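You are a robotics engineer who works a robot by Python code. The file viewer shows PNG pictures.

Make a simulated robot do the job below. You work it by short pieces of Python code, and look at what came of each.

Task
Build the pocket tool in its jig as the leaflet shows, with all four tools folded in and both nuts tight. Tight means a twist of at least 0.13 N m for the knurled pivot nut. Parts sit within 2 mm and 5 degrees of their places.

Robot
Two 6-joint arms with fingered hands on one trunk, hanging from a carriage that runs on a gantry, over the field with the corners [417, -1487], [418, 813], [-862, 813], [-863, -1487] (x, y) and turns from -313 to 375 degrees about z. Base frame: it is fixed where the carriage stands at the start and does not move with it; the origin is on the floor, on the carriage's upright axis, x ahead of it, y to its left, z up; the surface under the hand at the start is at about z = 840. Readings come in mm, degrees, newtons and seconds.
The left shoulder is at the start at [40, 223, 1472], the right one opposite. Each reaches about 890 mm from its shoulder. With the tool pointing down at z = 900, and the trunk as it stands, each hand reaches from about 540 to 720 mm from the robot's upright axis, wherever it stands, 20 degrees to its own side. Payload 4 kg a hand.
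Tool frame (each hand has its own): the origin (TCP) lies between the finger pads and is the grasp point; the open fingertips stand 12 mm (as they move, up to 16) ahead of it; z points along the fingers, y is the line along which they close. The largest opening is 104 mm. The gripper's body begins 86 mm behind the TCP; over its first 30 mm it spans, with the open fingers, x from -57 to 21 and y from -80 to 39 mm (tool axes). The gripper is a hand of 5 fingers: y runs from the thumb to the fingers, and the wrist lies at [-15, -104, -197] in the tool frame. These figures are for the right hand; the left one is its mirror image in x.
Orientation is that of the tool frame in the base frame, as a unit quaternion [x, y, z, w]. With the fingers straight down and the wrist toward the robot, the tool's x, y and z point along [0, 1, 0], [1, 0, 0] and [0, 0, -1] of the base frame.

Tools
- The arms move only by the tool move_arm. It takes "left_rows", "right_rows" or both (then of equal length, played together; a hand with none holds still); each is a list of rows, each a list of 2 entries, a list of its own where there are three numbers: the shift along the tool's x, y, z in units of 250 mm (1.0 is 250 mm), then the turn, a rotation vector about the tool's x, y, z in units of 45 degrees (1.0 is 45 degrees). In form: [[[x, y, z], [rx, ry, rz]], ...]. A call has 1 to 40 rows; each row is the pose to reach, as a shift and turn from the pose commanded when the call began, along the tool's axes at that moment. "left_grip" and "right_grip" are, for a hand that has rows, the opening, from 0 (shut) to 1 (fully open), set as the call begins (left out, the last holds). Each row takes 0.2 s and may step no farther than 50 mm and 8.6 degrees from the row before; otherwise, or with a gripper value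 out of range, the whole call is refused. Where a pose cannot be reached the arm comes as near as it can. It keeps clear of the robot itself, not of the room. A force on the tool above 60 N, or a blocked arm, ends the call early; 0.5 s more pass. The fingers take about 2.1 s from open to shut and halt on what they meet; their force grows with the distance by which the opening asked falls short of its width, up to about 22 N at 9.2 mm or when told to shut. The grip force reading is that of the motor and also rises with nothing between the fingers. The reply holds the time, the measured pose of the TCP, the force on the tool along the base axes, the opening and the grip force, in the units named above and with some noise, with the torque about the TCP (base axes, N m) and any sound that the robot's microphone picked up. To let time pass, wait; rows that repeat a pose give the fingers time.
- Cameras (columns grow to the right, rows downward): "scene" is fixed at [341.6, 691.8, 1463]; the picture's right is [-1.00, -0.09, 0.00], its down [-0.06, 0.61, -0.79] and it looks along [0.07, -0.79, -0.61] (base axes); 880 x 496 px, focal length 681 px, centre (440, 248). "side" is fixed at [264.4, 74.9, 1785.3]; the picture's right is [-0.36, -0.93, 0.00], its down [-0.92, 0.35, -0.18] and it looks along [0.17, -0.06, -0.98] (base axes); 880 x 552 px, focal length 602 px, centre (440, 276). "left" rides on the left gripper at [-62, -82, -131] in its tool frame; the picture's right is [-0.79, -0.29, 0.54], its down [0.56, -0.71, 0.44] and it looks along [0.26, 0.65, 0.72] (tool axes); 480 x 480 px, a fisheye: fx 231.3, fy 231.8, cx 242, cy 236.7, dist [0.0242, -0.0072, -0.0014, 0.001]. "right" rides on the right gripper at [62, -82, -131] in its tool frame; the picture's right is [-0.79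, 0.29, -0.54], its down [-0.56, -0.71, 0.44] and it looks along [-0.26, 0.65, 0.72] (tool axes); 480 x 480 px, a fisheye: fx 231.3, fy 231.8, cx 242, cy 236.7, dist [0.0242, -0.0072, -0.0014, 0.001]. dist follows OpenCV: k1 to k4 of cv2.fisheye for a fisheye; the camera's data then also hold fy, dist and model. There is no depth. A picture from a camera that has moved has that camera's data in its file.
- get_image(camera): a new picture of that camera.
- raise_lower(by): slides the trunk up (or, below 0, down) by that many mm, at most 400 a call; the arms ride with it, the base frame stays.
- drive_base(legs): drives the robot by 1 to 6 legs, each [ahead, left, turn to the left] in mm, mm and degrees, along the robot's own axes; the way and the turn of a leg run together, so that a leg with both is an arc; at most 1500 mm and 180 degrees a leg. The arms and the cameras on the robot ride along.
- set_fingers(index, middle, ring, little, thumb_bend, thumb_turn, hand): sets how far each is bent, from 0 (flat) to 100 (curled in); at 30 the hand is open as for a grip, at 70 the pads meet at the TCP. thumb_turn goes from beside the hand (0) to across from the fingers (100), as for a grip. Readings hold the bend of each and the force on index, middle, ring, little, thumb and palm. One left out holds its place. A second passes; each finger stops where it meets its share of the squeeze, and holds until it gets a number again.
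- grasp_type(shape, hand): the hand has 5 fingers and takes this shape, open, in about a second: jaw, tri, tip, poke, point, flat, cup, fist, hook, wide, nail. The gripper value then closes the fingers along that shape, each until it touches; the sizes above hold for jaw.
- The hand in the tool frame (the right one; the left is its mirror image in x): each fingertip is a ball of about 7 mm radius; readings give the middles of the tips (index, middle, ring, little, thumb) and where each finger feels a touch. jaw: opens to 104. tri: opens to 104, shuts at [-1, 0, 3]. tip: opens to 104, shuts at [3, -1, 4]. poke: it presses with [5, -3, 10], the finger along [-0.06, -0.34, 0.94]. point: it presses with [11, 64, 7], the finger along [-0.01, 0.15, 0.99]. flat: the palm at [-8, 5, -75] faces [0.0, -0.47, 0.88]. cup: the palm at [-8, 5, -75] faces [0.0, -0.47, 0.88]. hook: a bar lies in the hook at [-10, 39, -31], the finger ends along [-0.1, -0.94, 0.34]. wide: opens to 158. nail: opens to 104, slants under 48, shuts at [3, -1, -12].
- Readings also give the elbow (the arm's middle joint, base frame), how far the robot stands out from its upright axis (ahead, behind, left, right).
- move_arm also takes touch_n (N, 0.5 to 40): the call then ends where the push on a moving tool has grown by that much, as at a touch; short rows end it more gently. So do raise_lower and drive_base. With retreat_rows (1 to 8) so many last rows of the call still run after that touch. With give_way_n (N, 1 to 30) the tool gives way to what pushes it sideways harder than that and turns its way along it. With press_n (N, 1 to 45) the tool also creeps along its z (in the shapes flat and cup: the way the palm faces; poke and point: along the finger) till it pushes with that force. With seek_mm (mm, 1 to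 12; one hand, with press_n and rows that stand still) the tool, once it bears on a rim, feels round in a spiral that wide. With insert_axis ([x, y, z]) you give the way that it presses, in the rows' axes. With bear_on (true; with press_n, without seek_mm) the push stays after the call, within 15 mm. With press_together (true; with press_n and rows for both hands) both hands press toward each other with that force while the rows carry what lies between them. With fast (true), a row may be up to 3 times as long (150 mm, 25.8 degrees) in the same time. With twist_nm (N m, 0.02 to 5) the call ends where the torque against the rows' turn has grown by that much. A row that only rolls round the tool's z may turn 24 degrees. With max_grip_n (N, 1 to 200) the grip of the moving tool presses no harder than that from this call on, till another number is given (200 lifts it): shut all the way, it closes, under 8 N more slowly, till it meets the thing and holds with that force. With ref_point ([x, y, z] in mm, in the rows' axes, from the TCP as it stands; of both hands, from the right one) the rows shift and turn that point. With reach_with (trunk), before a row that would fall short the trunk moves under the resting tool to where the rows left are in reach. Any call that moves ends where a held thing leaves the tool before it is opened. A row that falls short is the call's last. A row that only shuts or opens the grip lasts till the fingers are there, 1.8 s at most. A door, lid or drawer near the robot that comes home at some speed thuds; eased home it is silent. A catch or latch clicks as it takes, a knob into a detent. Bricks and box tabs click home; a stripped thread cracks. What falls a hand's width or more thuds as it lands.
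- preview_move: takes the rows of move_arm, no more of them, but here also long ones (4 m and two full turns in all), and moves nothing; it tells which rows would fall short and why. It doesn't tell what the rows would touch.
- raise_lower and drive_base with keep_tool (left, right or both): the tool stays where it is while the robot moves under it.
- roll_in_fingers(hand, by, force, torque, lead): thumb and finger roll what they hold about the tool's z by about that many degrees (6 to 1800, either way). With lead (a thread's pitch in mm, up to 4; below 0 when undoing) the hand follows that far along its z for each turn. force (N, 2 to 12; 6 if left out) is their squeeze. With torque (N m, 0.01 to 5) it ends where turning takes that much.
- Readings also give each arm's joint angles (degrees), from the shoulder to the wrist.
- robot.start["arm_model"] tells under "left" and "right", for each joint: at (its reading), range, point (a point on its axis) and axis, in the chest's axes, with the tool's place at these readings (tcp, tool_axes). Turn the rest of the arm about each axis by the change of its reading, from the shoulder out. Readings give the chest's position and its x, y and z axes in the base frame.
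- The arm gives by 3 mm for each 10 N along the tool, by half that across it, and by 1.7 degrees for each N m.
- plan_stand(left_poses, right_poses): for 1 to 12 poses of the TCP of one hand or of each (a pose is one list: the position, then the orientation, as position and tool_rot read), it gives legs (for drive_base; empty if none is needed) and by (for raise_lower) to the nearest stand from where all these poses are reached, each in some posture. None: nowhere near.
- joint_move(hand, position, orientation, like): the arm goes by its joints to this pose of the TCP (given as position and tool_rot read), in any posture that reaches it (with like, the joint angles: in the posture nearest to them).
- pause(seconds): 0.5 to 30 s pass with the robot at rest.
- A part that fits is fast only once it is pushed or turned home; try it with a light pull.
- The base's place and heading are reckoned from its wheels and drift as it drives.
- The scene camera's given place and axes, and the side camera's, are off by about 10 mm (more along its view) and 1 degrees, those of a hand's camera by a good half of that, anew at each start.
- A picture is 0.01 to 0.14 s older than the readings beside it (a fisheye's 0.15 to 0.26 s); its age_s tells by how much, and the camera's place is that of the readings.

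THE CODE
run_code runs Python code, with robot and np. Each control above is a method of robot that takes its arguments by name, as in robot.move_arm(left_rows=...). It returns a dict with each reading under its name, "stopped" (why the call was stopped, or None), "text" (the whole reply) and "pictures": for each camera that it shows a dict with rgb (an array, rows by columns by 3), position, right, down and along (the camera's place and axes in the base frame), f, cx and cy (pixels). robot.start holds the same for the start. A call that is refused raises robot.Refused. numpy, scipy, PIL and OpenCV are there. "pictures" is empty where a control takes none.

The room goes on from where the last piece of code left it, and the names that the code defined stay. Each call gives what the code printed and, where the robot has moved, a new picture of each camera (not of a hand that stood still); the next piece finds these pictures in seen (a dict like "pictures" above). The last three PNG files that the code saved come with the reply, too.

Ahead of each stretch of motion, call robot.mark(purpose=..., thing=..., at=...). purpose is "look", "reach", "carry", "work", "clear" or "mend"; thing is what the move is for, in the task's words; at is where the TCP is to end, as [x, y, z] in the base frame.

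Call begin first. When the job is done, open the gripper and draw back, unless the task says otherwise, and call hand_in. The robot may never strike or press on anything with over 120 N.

Request:
begin()

```text
The code runs in /workdir/runs/start0.
time: 0.0
left_position: [565.9, 307.3, 1099.1]
left_tool_rot: [0.708, 0.706, 0.0, 0.0]
left_ft_force: [0.1, 1.0, 0.5]
left_wrist_torque: [0.0, -0.04, 0.0]
left_grip_width: 103.7
left_grasp_force: 0.0
left_shape: jaw
left_bend: [30.0, 30.0, 30.0, 30.0, 30.0, 98.0]
left_finger forces: [0.0, 0.1, 0.0, 0.0, 0.0, 0.0]
left_fingertips: [[-10.4, 58.2, 2.9], [9.8, 59.4, 3.6], [31.0, 59.3, -0.5], [55.0, 55.0, -19.0], [0.1, -59.7, 2.0]]
left_joint angles: [19.3, 7.0, 0.0, 102.3, 6.7, -84.5, 1.5]
left_elbow: [180.6, 263.5, 1159.9]
right_position: [591.9, -195.6, 982.1]
right_tool_rot: [0.707, 0.707, -0.001, 0.0]
right_ft_force: [-0.6, 0.1, 0.4]
right_wrist_torque: [-0.01, 0.02, 0.02]
right_grip_width: 103.8
right_grasp_force: 0.0
right_shape: jaw
right_bend: [30.0, 30.0, 30.0, 30.0, 30.0, 98.0]
right_finger forces: [0.0, 0.1, 0.1, 0.0, 0.1, 0.1]
right_fingertips: [[10.7, 57.7, 2.9], [-9.8, 59.5, 4.0], [-30.7, 58.5, 0.2], [-55.6, 54.8, -18.0], [-0.5, -59.3, 1.6]]
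right_joint angles: [18.3, -10.1, 0.0, 80.2, -10.8, -61.7, 1.9]
right_elbow: [173.7, -163.1, 1157.6]
trunk travel left (down, up): [-725.0, 75.0]
robot x, y, heading: [-1.4, -1.7, 0.0]
stands out: [667.0, 94.0, 371.0, 287.0]
chest position: [-0.0, -0.7, 1471.2]
chest axes: [[1.0, 0.0, 0.0], [0.0, 1.0, 0.0], [0.0, 0.0, 1.0]]
at 0 s; pictures: scene, right, left, side
```

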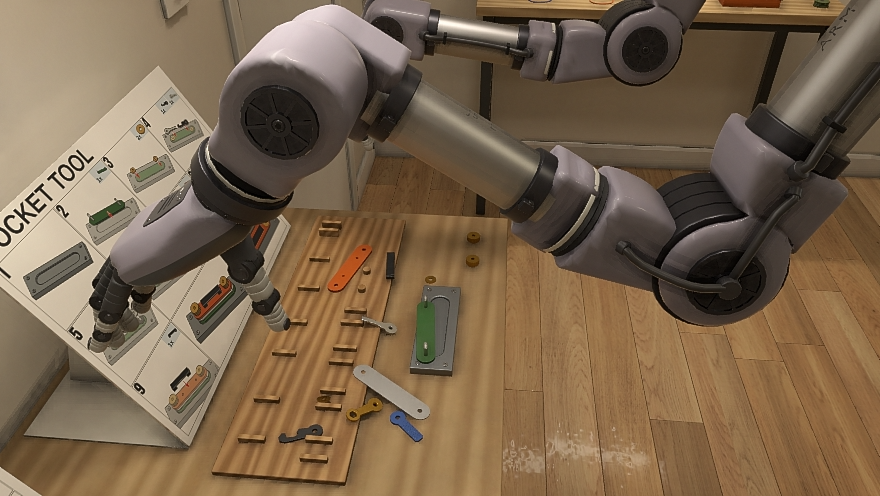

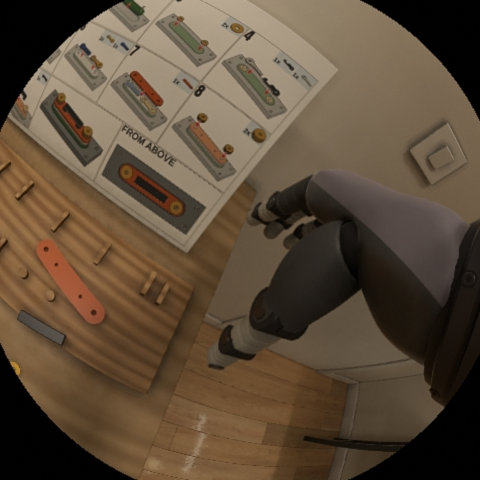

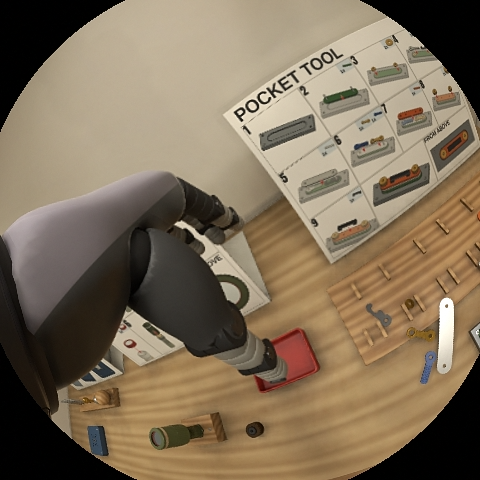

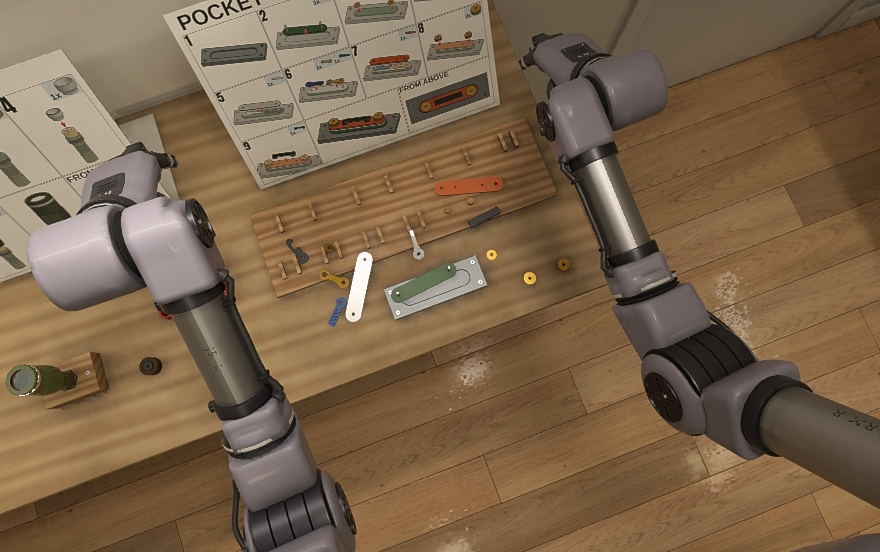

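```python
from PIL import Image
import cv2, os
print(robot.start.keys())
P0=robot.start['pictures']
for k,v in P0.items():
    print(k,{a:(b if a!='rgb' else b.shape) for a,b in v.items()})
def crop(pic,x0,y0,x1,y1,s,name):
    im=Image.fromarray(pic['rgb'] if isinstance(pic,dict) else pic).crop((x0,y0,x1,y1)).resize((int((x1-x0)*s),int((y1-y0)*s)),Image.LANCZOS); im.save(name); return im
crop(P0['side'],160,0,520,200,4,'a.png')
crop(P0['side'],240,110,600,340,4,'b.png')
crop(P0['scene'],200,200,520,496,4,'c.png')
print(robot.start['arm_model'])
```

```text
dict_keys(['stopped', 'text', 'time', 'left_position', 'left_tool_rot', 'left_ft_force', 'left_wrist_torque', 'left_grip_width', 'left_grasp_force', 'left_shape', 'left_bend', 'left_finger forces', 'left_fingertips', 'left_joint angles', 'left_elbow', 'right_position', 'right_tool_rot', 'right_ft_force', 'right_wrist_torque', 'right_grip_width', 'right_grasp_force', 'right_shape', 'right_bend', 'right_finger forces', 'right_fingertips', 'right_joint angles', 'right_elbow', 'trunk travel left (down, up)', 'robot x, y, heading', 'stands out', 'chest position', 'chest axes', 'pictures', 'arm_model'])
scene {'position': array([ 341.6,  691.8, 1463. ]), 'right': array([-0.9957, -0.0921,  0.    ]), 'down': array([-0.0562,  0.6072, -0.7926]), 'along': array([ 0.073 , -0.7892, -0.6098]), 'f': 681.4, 'cx': 440.0, 'cy': 248.0, 'age_s': 0.097, 'rgb': (496, 880, 3)}
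right {'position': array([ 508.1, -135.1, 1113.1]), 'right': array([ 0.2903, -0.7881,  0.5428]), 'down': array([-0.7049, -0.5596, -0.4357]), 'along': array([ 0.6472, -0.2562, -0.718 ]), 'f': 231.3, 'cx': 242.0, 'cy': 236.7, 'fy': 231.8, 'dist': array([ 0.0242, -0.0072, -0.0014,  0.001 ]), 'model': 'fisheye', 'age_s': 0.205, 'rgb': (480, 480, 3)}
left {'position': array([ 485.3,  247.5, 1229. ]), 'right': array([-0.288 , -0.7893, -0.5422]), 'down': array([-0.7052,  0.5579, -0.4376]), 'along': array([ 0.6479,  0.2563, -0.7173]), 'f': 231.3, 'cx': 242.0, 'cy': 236.7, 'fy': 231.8, 'dist': array([ 0.0242, -0.0072, -0.0014,  0.001 ]), 'model': 'fisheye', 'age_s': 0.211, 'rgb': (480, 480, 3)}
side {'position': array([ 264.4,   74.9, 1785.3]), 'right': array([-0.3578, -0.9338,  0.    ]), 'down': array([-0.9187,  0.352 , -0.1793]), 'along': array([ 0.1675, -0.0642, -0.9838]), 'f': 601.6, 'cx': 440.0, 'cy': 276.0, 'age_s': 0.073, 'rgb': (552, 880, 3)}
{'left': {'at': [19.3, 7.01, 0.0, 102.27, 6.71, -84.49, 1.5], 'range': [[-66.0, 170.0], [-23.0, 147.0], [0.0, 0.0], [2.0, 144.0], [-164.0, 164.0], [-115.0, 115.0], [-172.0, 172.0]], 'point': [[40.0, 152.4, 0.0], [40.0, 223.0, 0.0], [73.9, 235.6, -96.7], [181.5, 265.0, -312.3], [281.5, 266.0, -286.3], [461.9, 323.1, -175.7], [495.0, 323.1, -219.6]], 'axis': [[0.0, -1.0, 0.0], [0.9438, 0.0, 0.3306], [0.0, 0.0, 0.0], [0.0403, -0.9925, -0.1152], [-0.8525, 0.0259, -0.5221], [-0.0208, -0.9997, -0.0157], [-0.6018, 0.0, 0.7986]], 'slides': [False, False, False, False, False, False, False], 'tcp': [566.3, 308.1, -372.9], 'tool_axes': [[-0.0002, 1.0, -0.0001], [1.0, 0.0002, 0.0], [0.0, -0.0001, -1.0]]}, 'right': {'at': [18.33, -10.06, 0.0, 80.22, -10.83, -61.7, 1.93], 'range': [[-66.0, 170.0], [-23.0, 147.0], [0.0, 0.0], [2.0, 144.0], [-164.0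, 164.0], [-115.0, 115.0], [-172.0, 172.0]], 'point': [[40.0, -152.3, 0.0], [40.0, -223.0, 0.0], [72.0, -205.0, -96.5], [175.3, -162.9, -312.1], [277.3, -154.7, -326.7], [486.5, -211.0, -293.7], [519.6, -211.0, -337.6]], 'axis': [[0.0, -1.0, 0.0], [-0.9493, 0.0, -0.3145], [0.0, 0.0, 0.0], [0.0549, -0.9846, -0.1658], [0.9881, 0.0297, 0.1511], [0.0269, -0.9994, 0.0202], [0.6019, 0.0001, -0.7986]], 'slides': [False, False, False, False, False, False, False], 'tcp': [591.0, -196.0, -490.9], 'tool_axes': [[0.0, 1.0, 0.0001], [1.0, 0.0, 0.0001], [0.0001, 0.0001, -1.0]]}}
at 0 s; pictures: a.png, b.png, c.png
```

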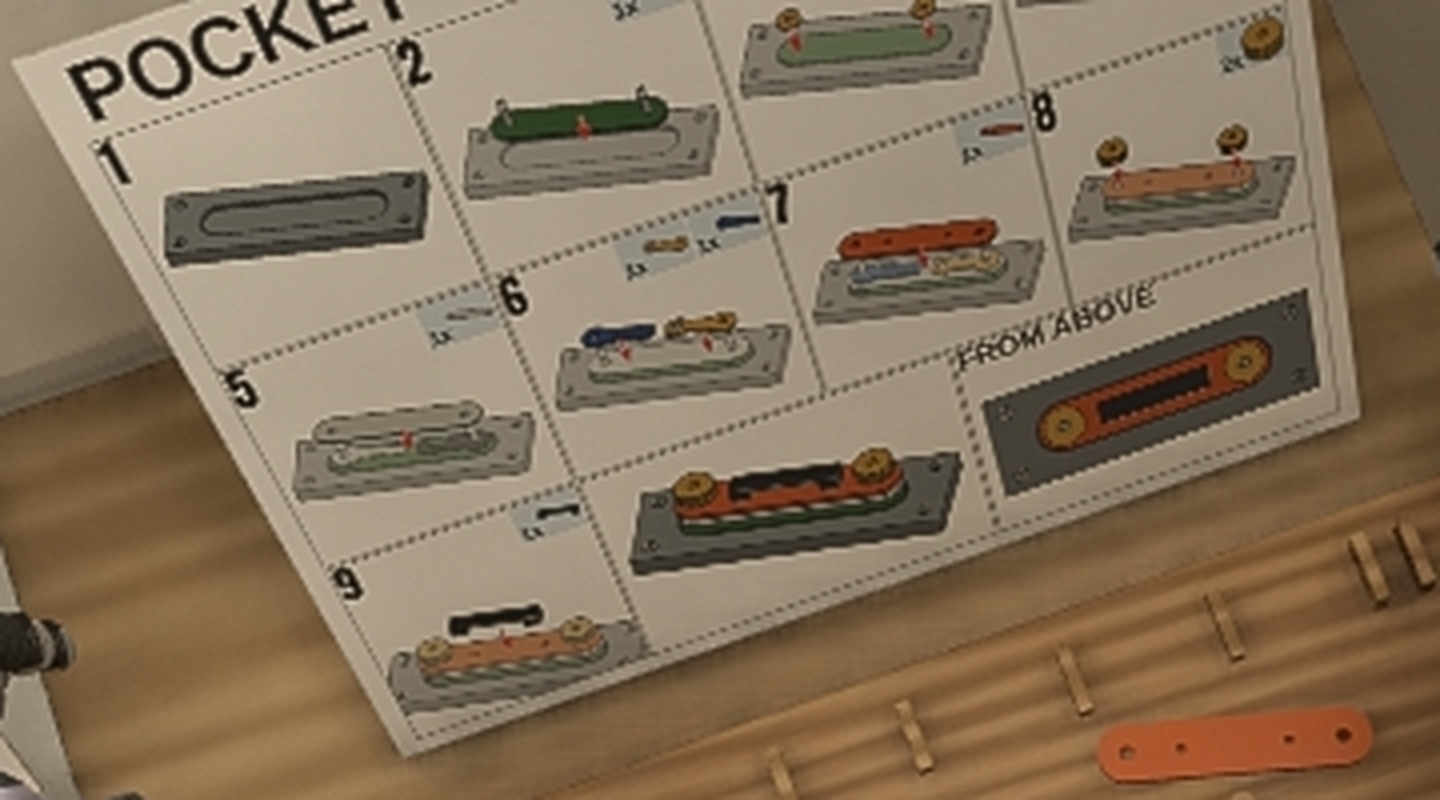

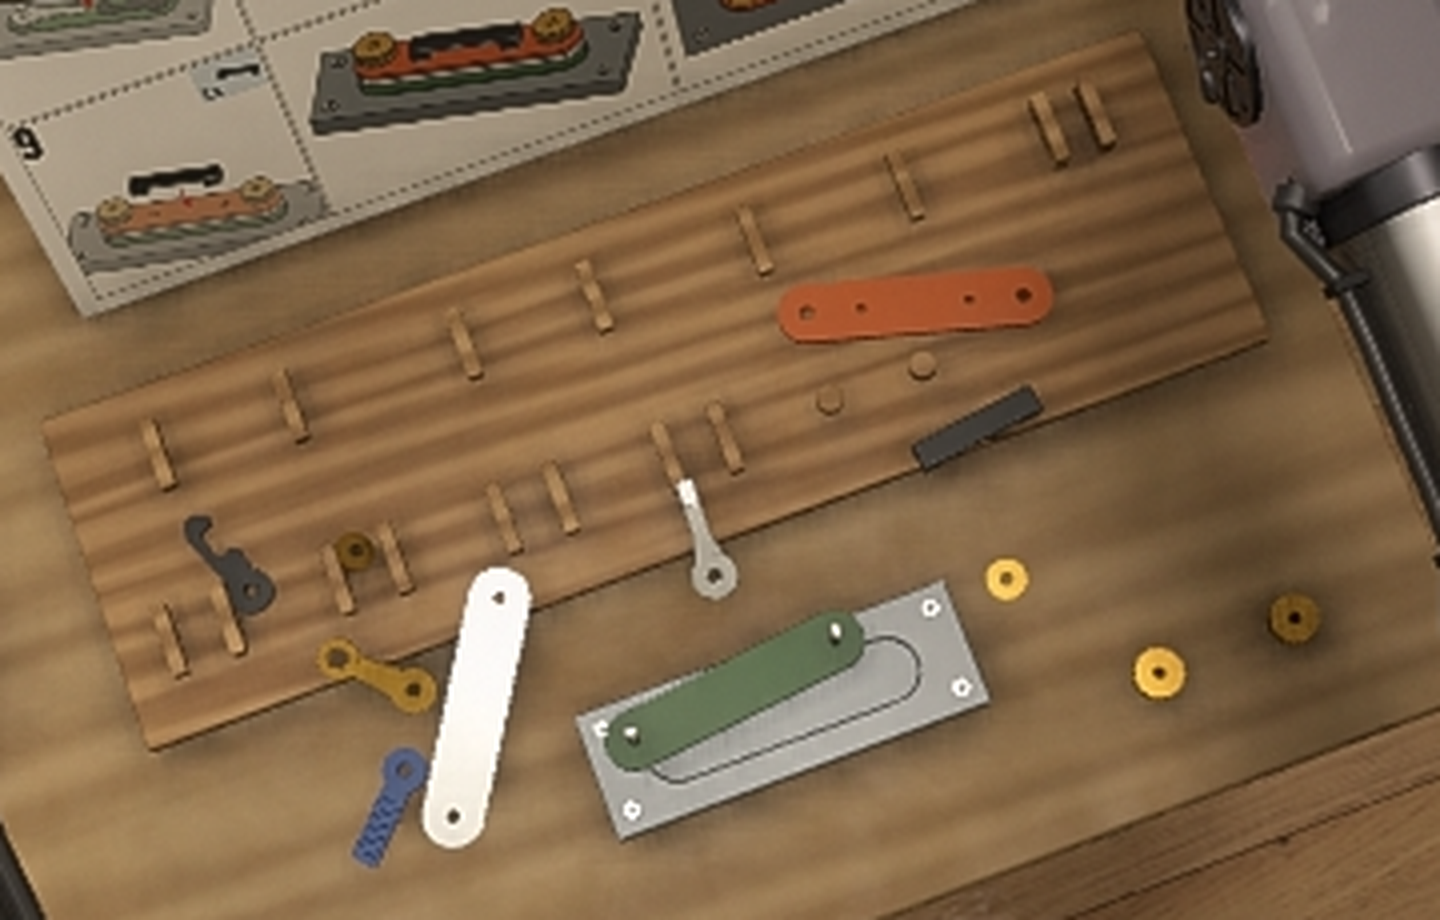

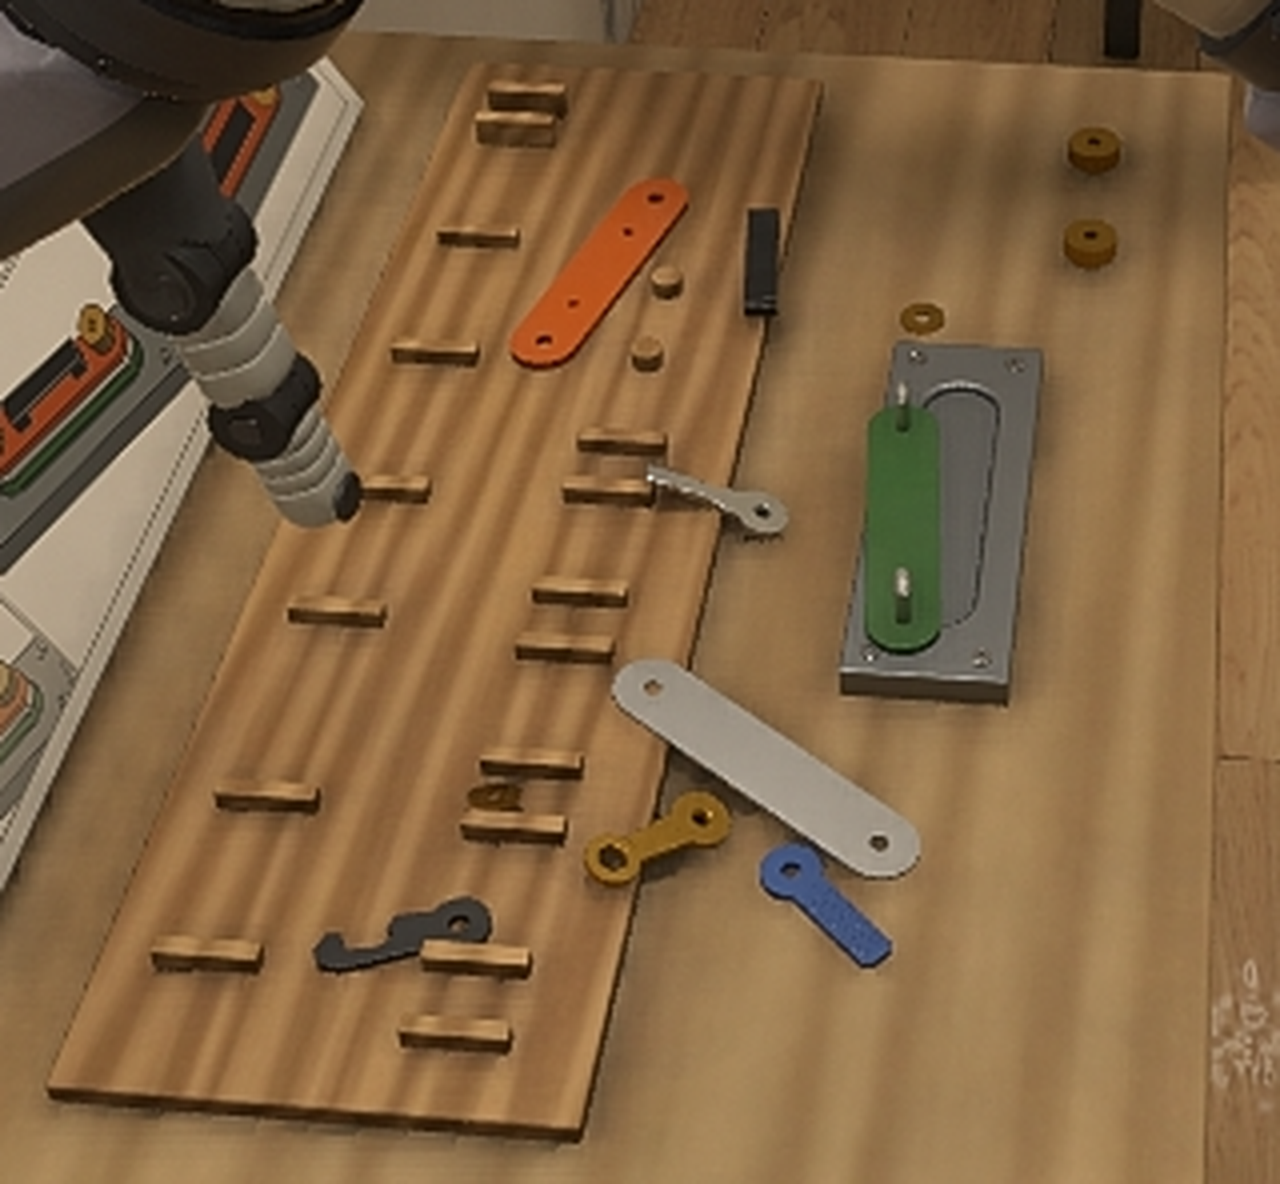

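```python
crop(P0['scene'],0,60,300,460,3.5,'a.png')
crop(P0['right'],0,0,345,260,4,'b.png')
crop(P0['left'],215,10,480,270,5,'c.png')
```

```text
at 0 s; pictures: a.png, b.png, c.png
```

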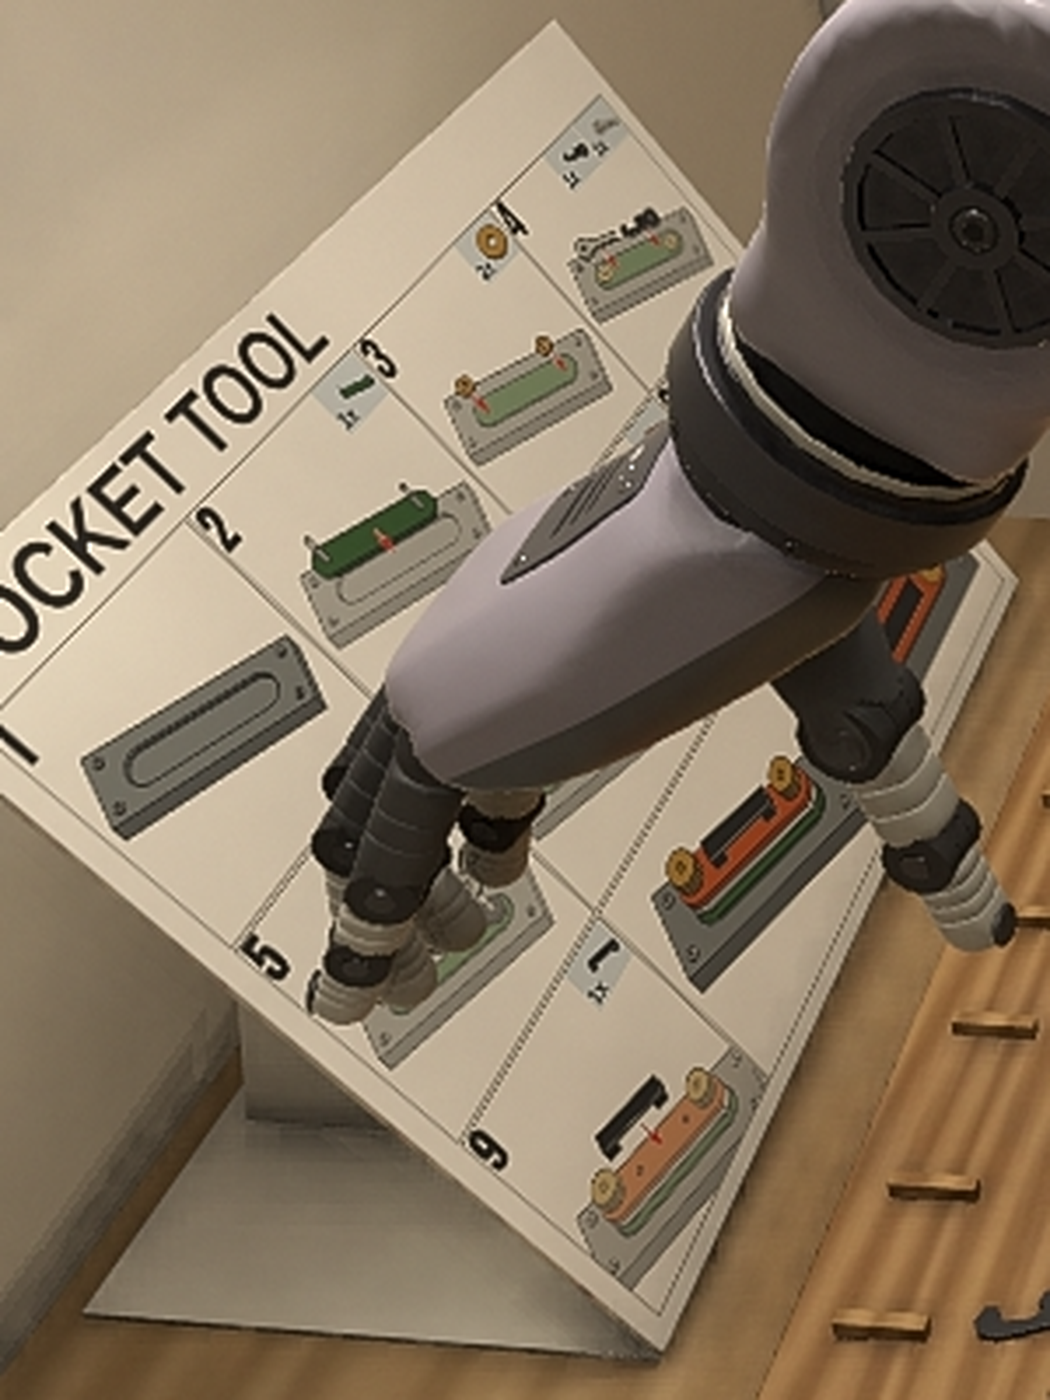

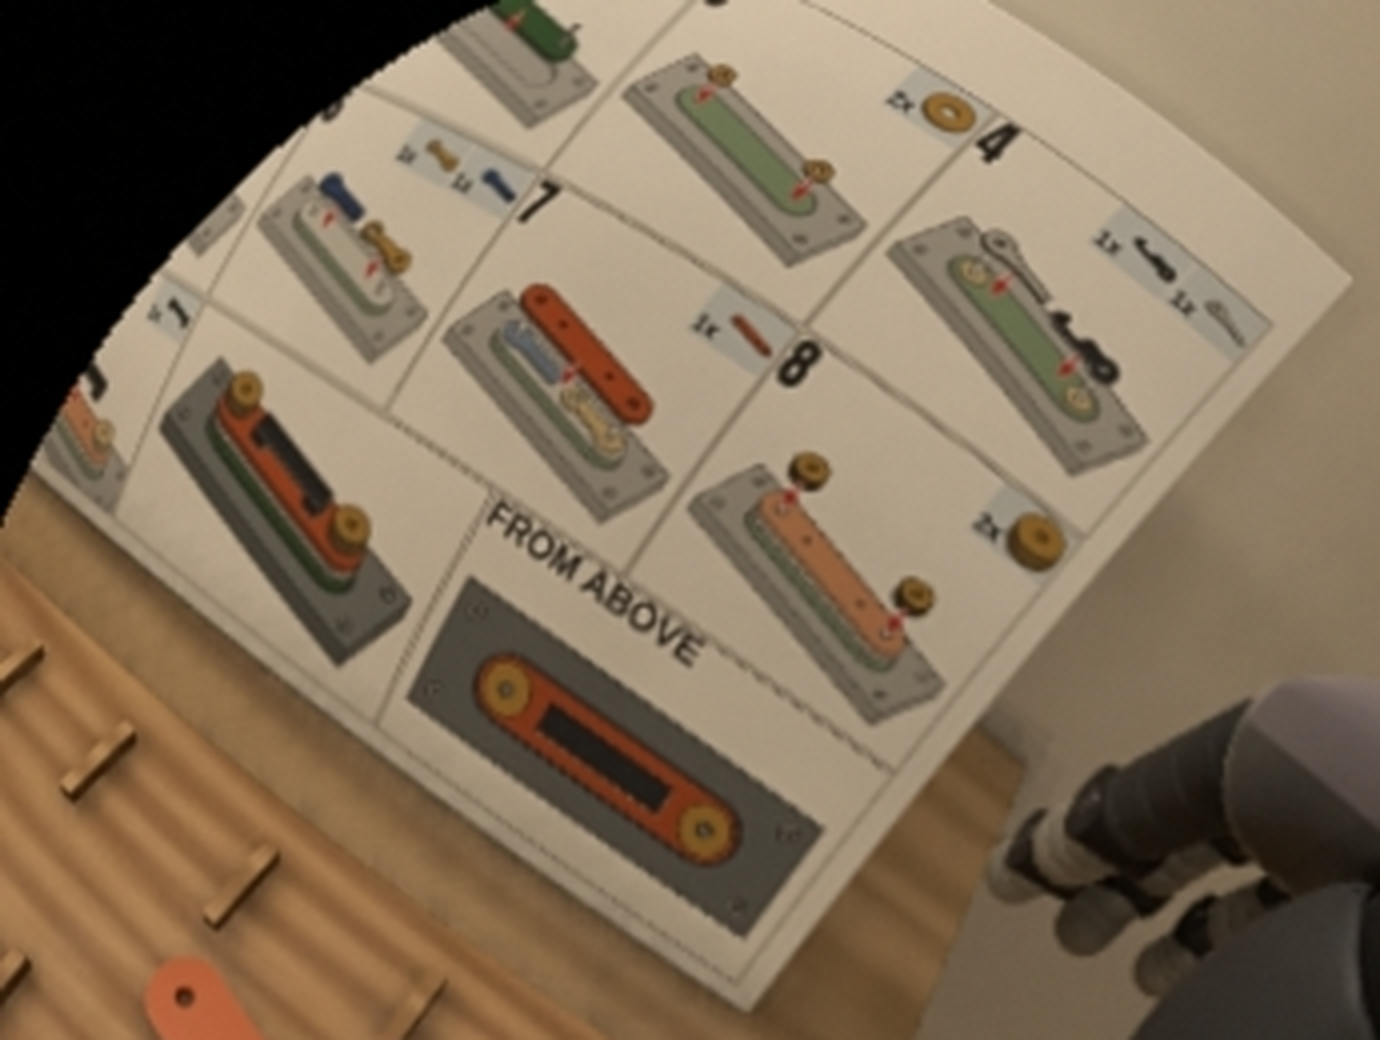

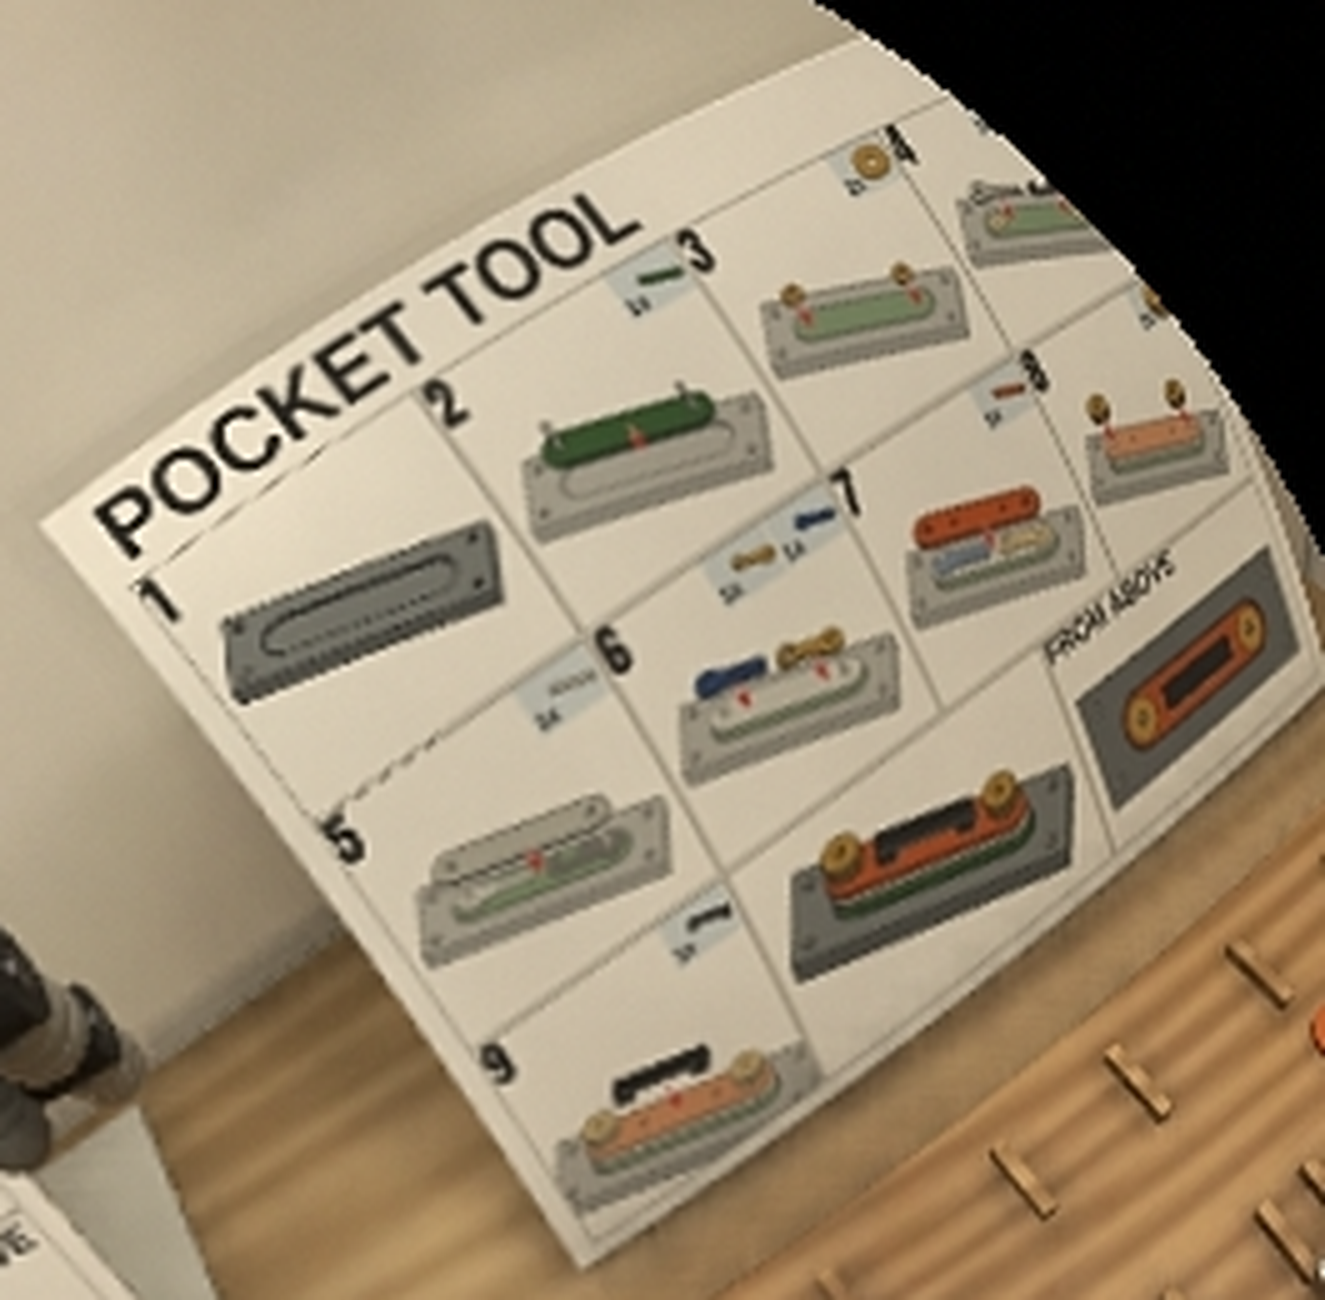

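```python
from scipy.spatial.transform import Rotation as Rot
from scipy.optimize import least_squares
import time, pickle
def getpic(cam):
    r=robot.get_image(camera=cam)
    if 'pictures' in r: return r['pictures'][cam], r
    return r, r
def avgpic(cam,n=6):
    acc=None
    for i in range(n):
        p,r=getpic(cam)
        acc=p['rgb'].astype(np.float32) if acc is None else acc+p['rgb']
    p=dict(p); p['rgb']=np.clip(acc/n+0.5,0,255).astype(np.uint8); p['f32']=acc/n
    return p
p,r=getpic('side'); print(r.keys()); print(r.get('text'))
def camR(p): return np.array([p['right'],p['down'],p['along']],float)
def proj(p,X):
    X=np.asarray(X,float); c=(X-p['position'])@camR(p).T
    if p.get('model')=='fisheye':
        rr=np.hypot(c[...,0],c[...,1]); th=np.arctan2(rr,c[...,2]); k=p['dist']
        td=th*(1+k[0]*th**2+k[1]*th**4+k[2]*th**6+k[3]*th**8)
        s=td/np.maximum(rr,1e-9)
        return np.stack([p['f']*c[...,0]*s+p['cx'],p['fy']*c[...,1]*s+p['cy']],-1)
    return np.stack([p['f']*c[...,0]/c[...,2]+p['cx'],p['f']*c[...,1]/c[...,2]+p['cy']],-1)
def ray(p,uv):
    uv=np.asarray(uv,float)
    if p.get('model')=='fisheye':
        x=(uv[...,0]-p['cx'])/p['f']; y=(uv[...,1]-p['cy'])/p['fy']; td=np.hypot(x,y); th=td.copy(); k=p['dist']
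        for i in range(12): th=td/(1+k[0]*th**2+k[1]*th**4+k[2]*th**6+k[3]*th**8)
        s=np.sin(th)/np.maximum(td,1e-9); c=np.stack([x*s,y*s,np.cos(th)],-1)
    else:
        c=np.stack([(uv[...,0]-p['cx'])/p['f'],(uv[...,1]-p['cy'])/p['f'],np.ones(uv.shape[:-1])],-1); c/=np.linalg.norm(c,axis=-1,keepdims=True)
    return c@camR(p)
def unproj(p,uv,z):
    d=ray(p,uv); t=(z-p['position'][2])/d[...,2]; return p['position']+d*t[...,None]
def topview(p,xr,yr,z,s=4,name=None,grid=10,marks=None):
    # picture: up = +x, left = +y
    W=int((yr[1]-yr[0])*s); H=int((xr[1]-xr[0])*s)
    yy=yr[1]-(np.arange(W)+0.5)/s; xx=xr[1]-(np.arange(H)+0.5)/s
    X=np.stack([np.repeat(xx[:,None],W,1),np.repeat(yy[None,:],H,0),np.full((H,W),z)],-1)
    uv=proj(p,X).astype(np.float32)
    im=cv2.remap(p['rgb'],uv[...,0]-0.5*p.get('half',0),uv[...,1]-0.5*p.get('half',0),cv2.INTER_CUBIC)
    im=np.ascontiguousarray(im)
    if grid:
        for x in np.arange(np.ceil(xr[0]/grid)*grid,xr[1],grid):
            v=int((xr[1]-x)*s); cv2.line(im,(0,v),(8,v),(0,255,255),1); cv2.putText(im,'%d'%x,(10,v+4),0,0.4,(0,255,255),1)
        for y in np.arange(np.ceil(yr[0]/grid)*grid,yr[1],grid):
            u=int((yr[1]-y)*s); cv2.line(im,(u,0),(u,8),(0,255,255),1); cv2.putText(im,'%d'%y,(u-12,20),0,0.4,(0,255,255),1)
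    if marks is not None:
        for m in marks:
            cv2.drawMarker(im,(int((yr[1]-m[1])*s),int((xr[1]-m[0])*s)),(255,0,255),cv2.MARKER_CROSS,10,1)
    if name: Image.fromarray(im).save(name)
    return im
S0={c:avgpic(c,8) for c in ['side','scene','left','right']}
topview(S0['side'],(300,640),(-180,360),843,2.8,'a.png',20)
topview(S0['scene'],(300,640),(-180,360),843,2.8,'b.png',20)
topview(S0['right'],(300,640),(-180,360),843,2.8,'c.png',20)
```

```text
dict_keys(['stopped', 'text', 'taken', 'pictures'])
taken
at 0 s; pictures: a.png, b.png, c.png
```

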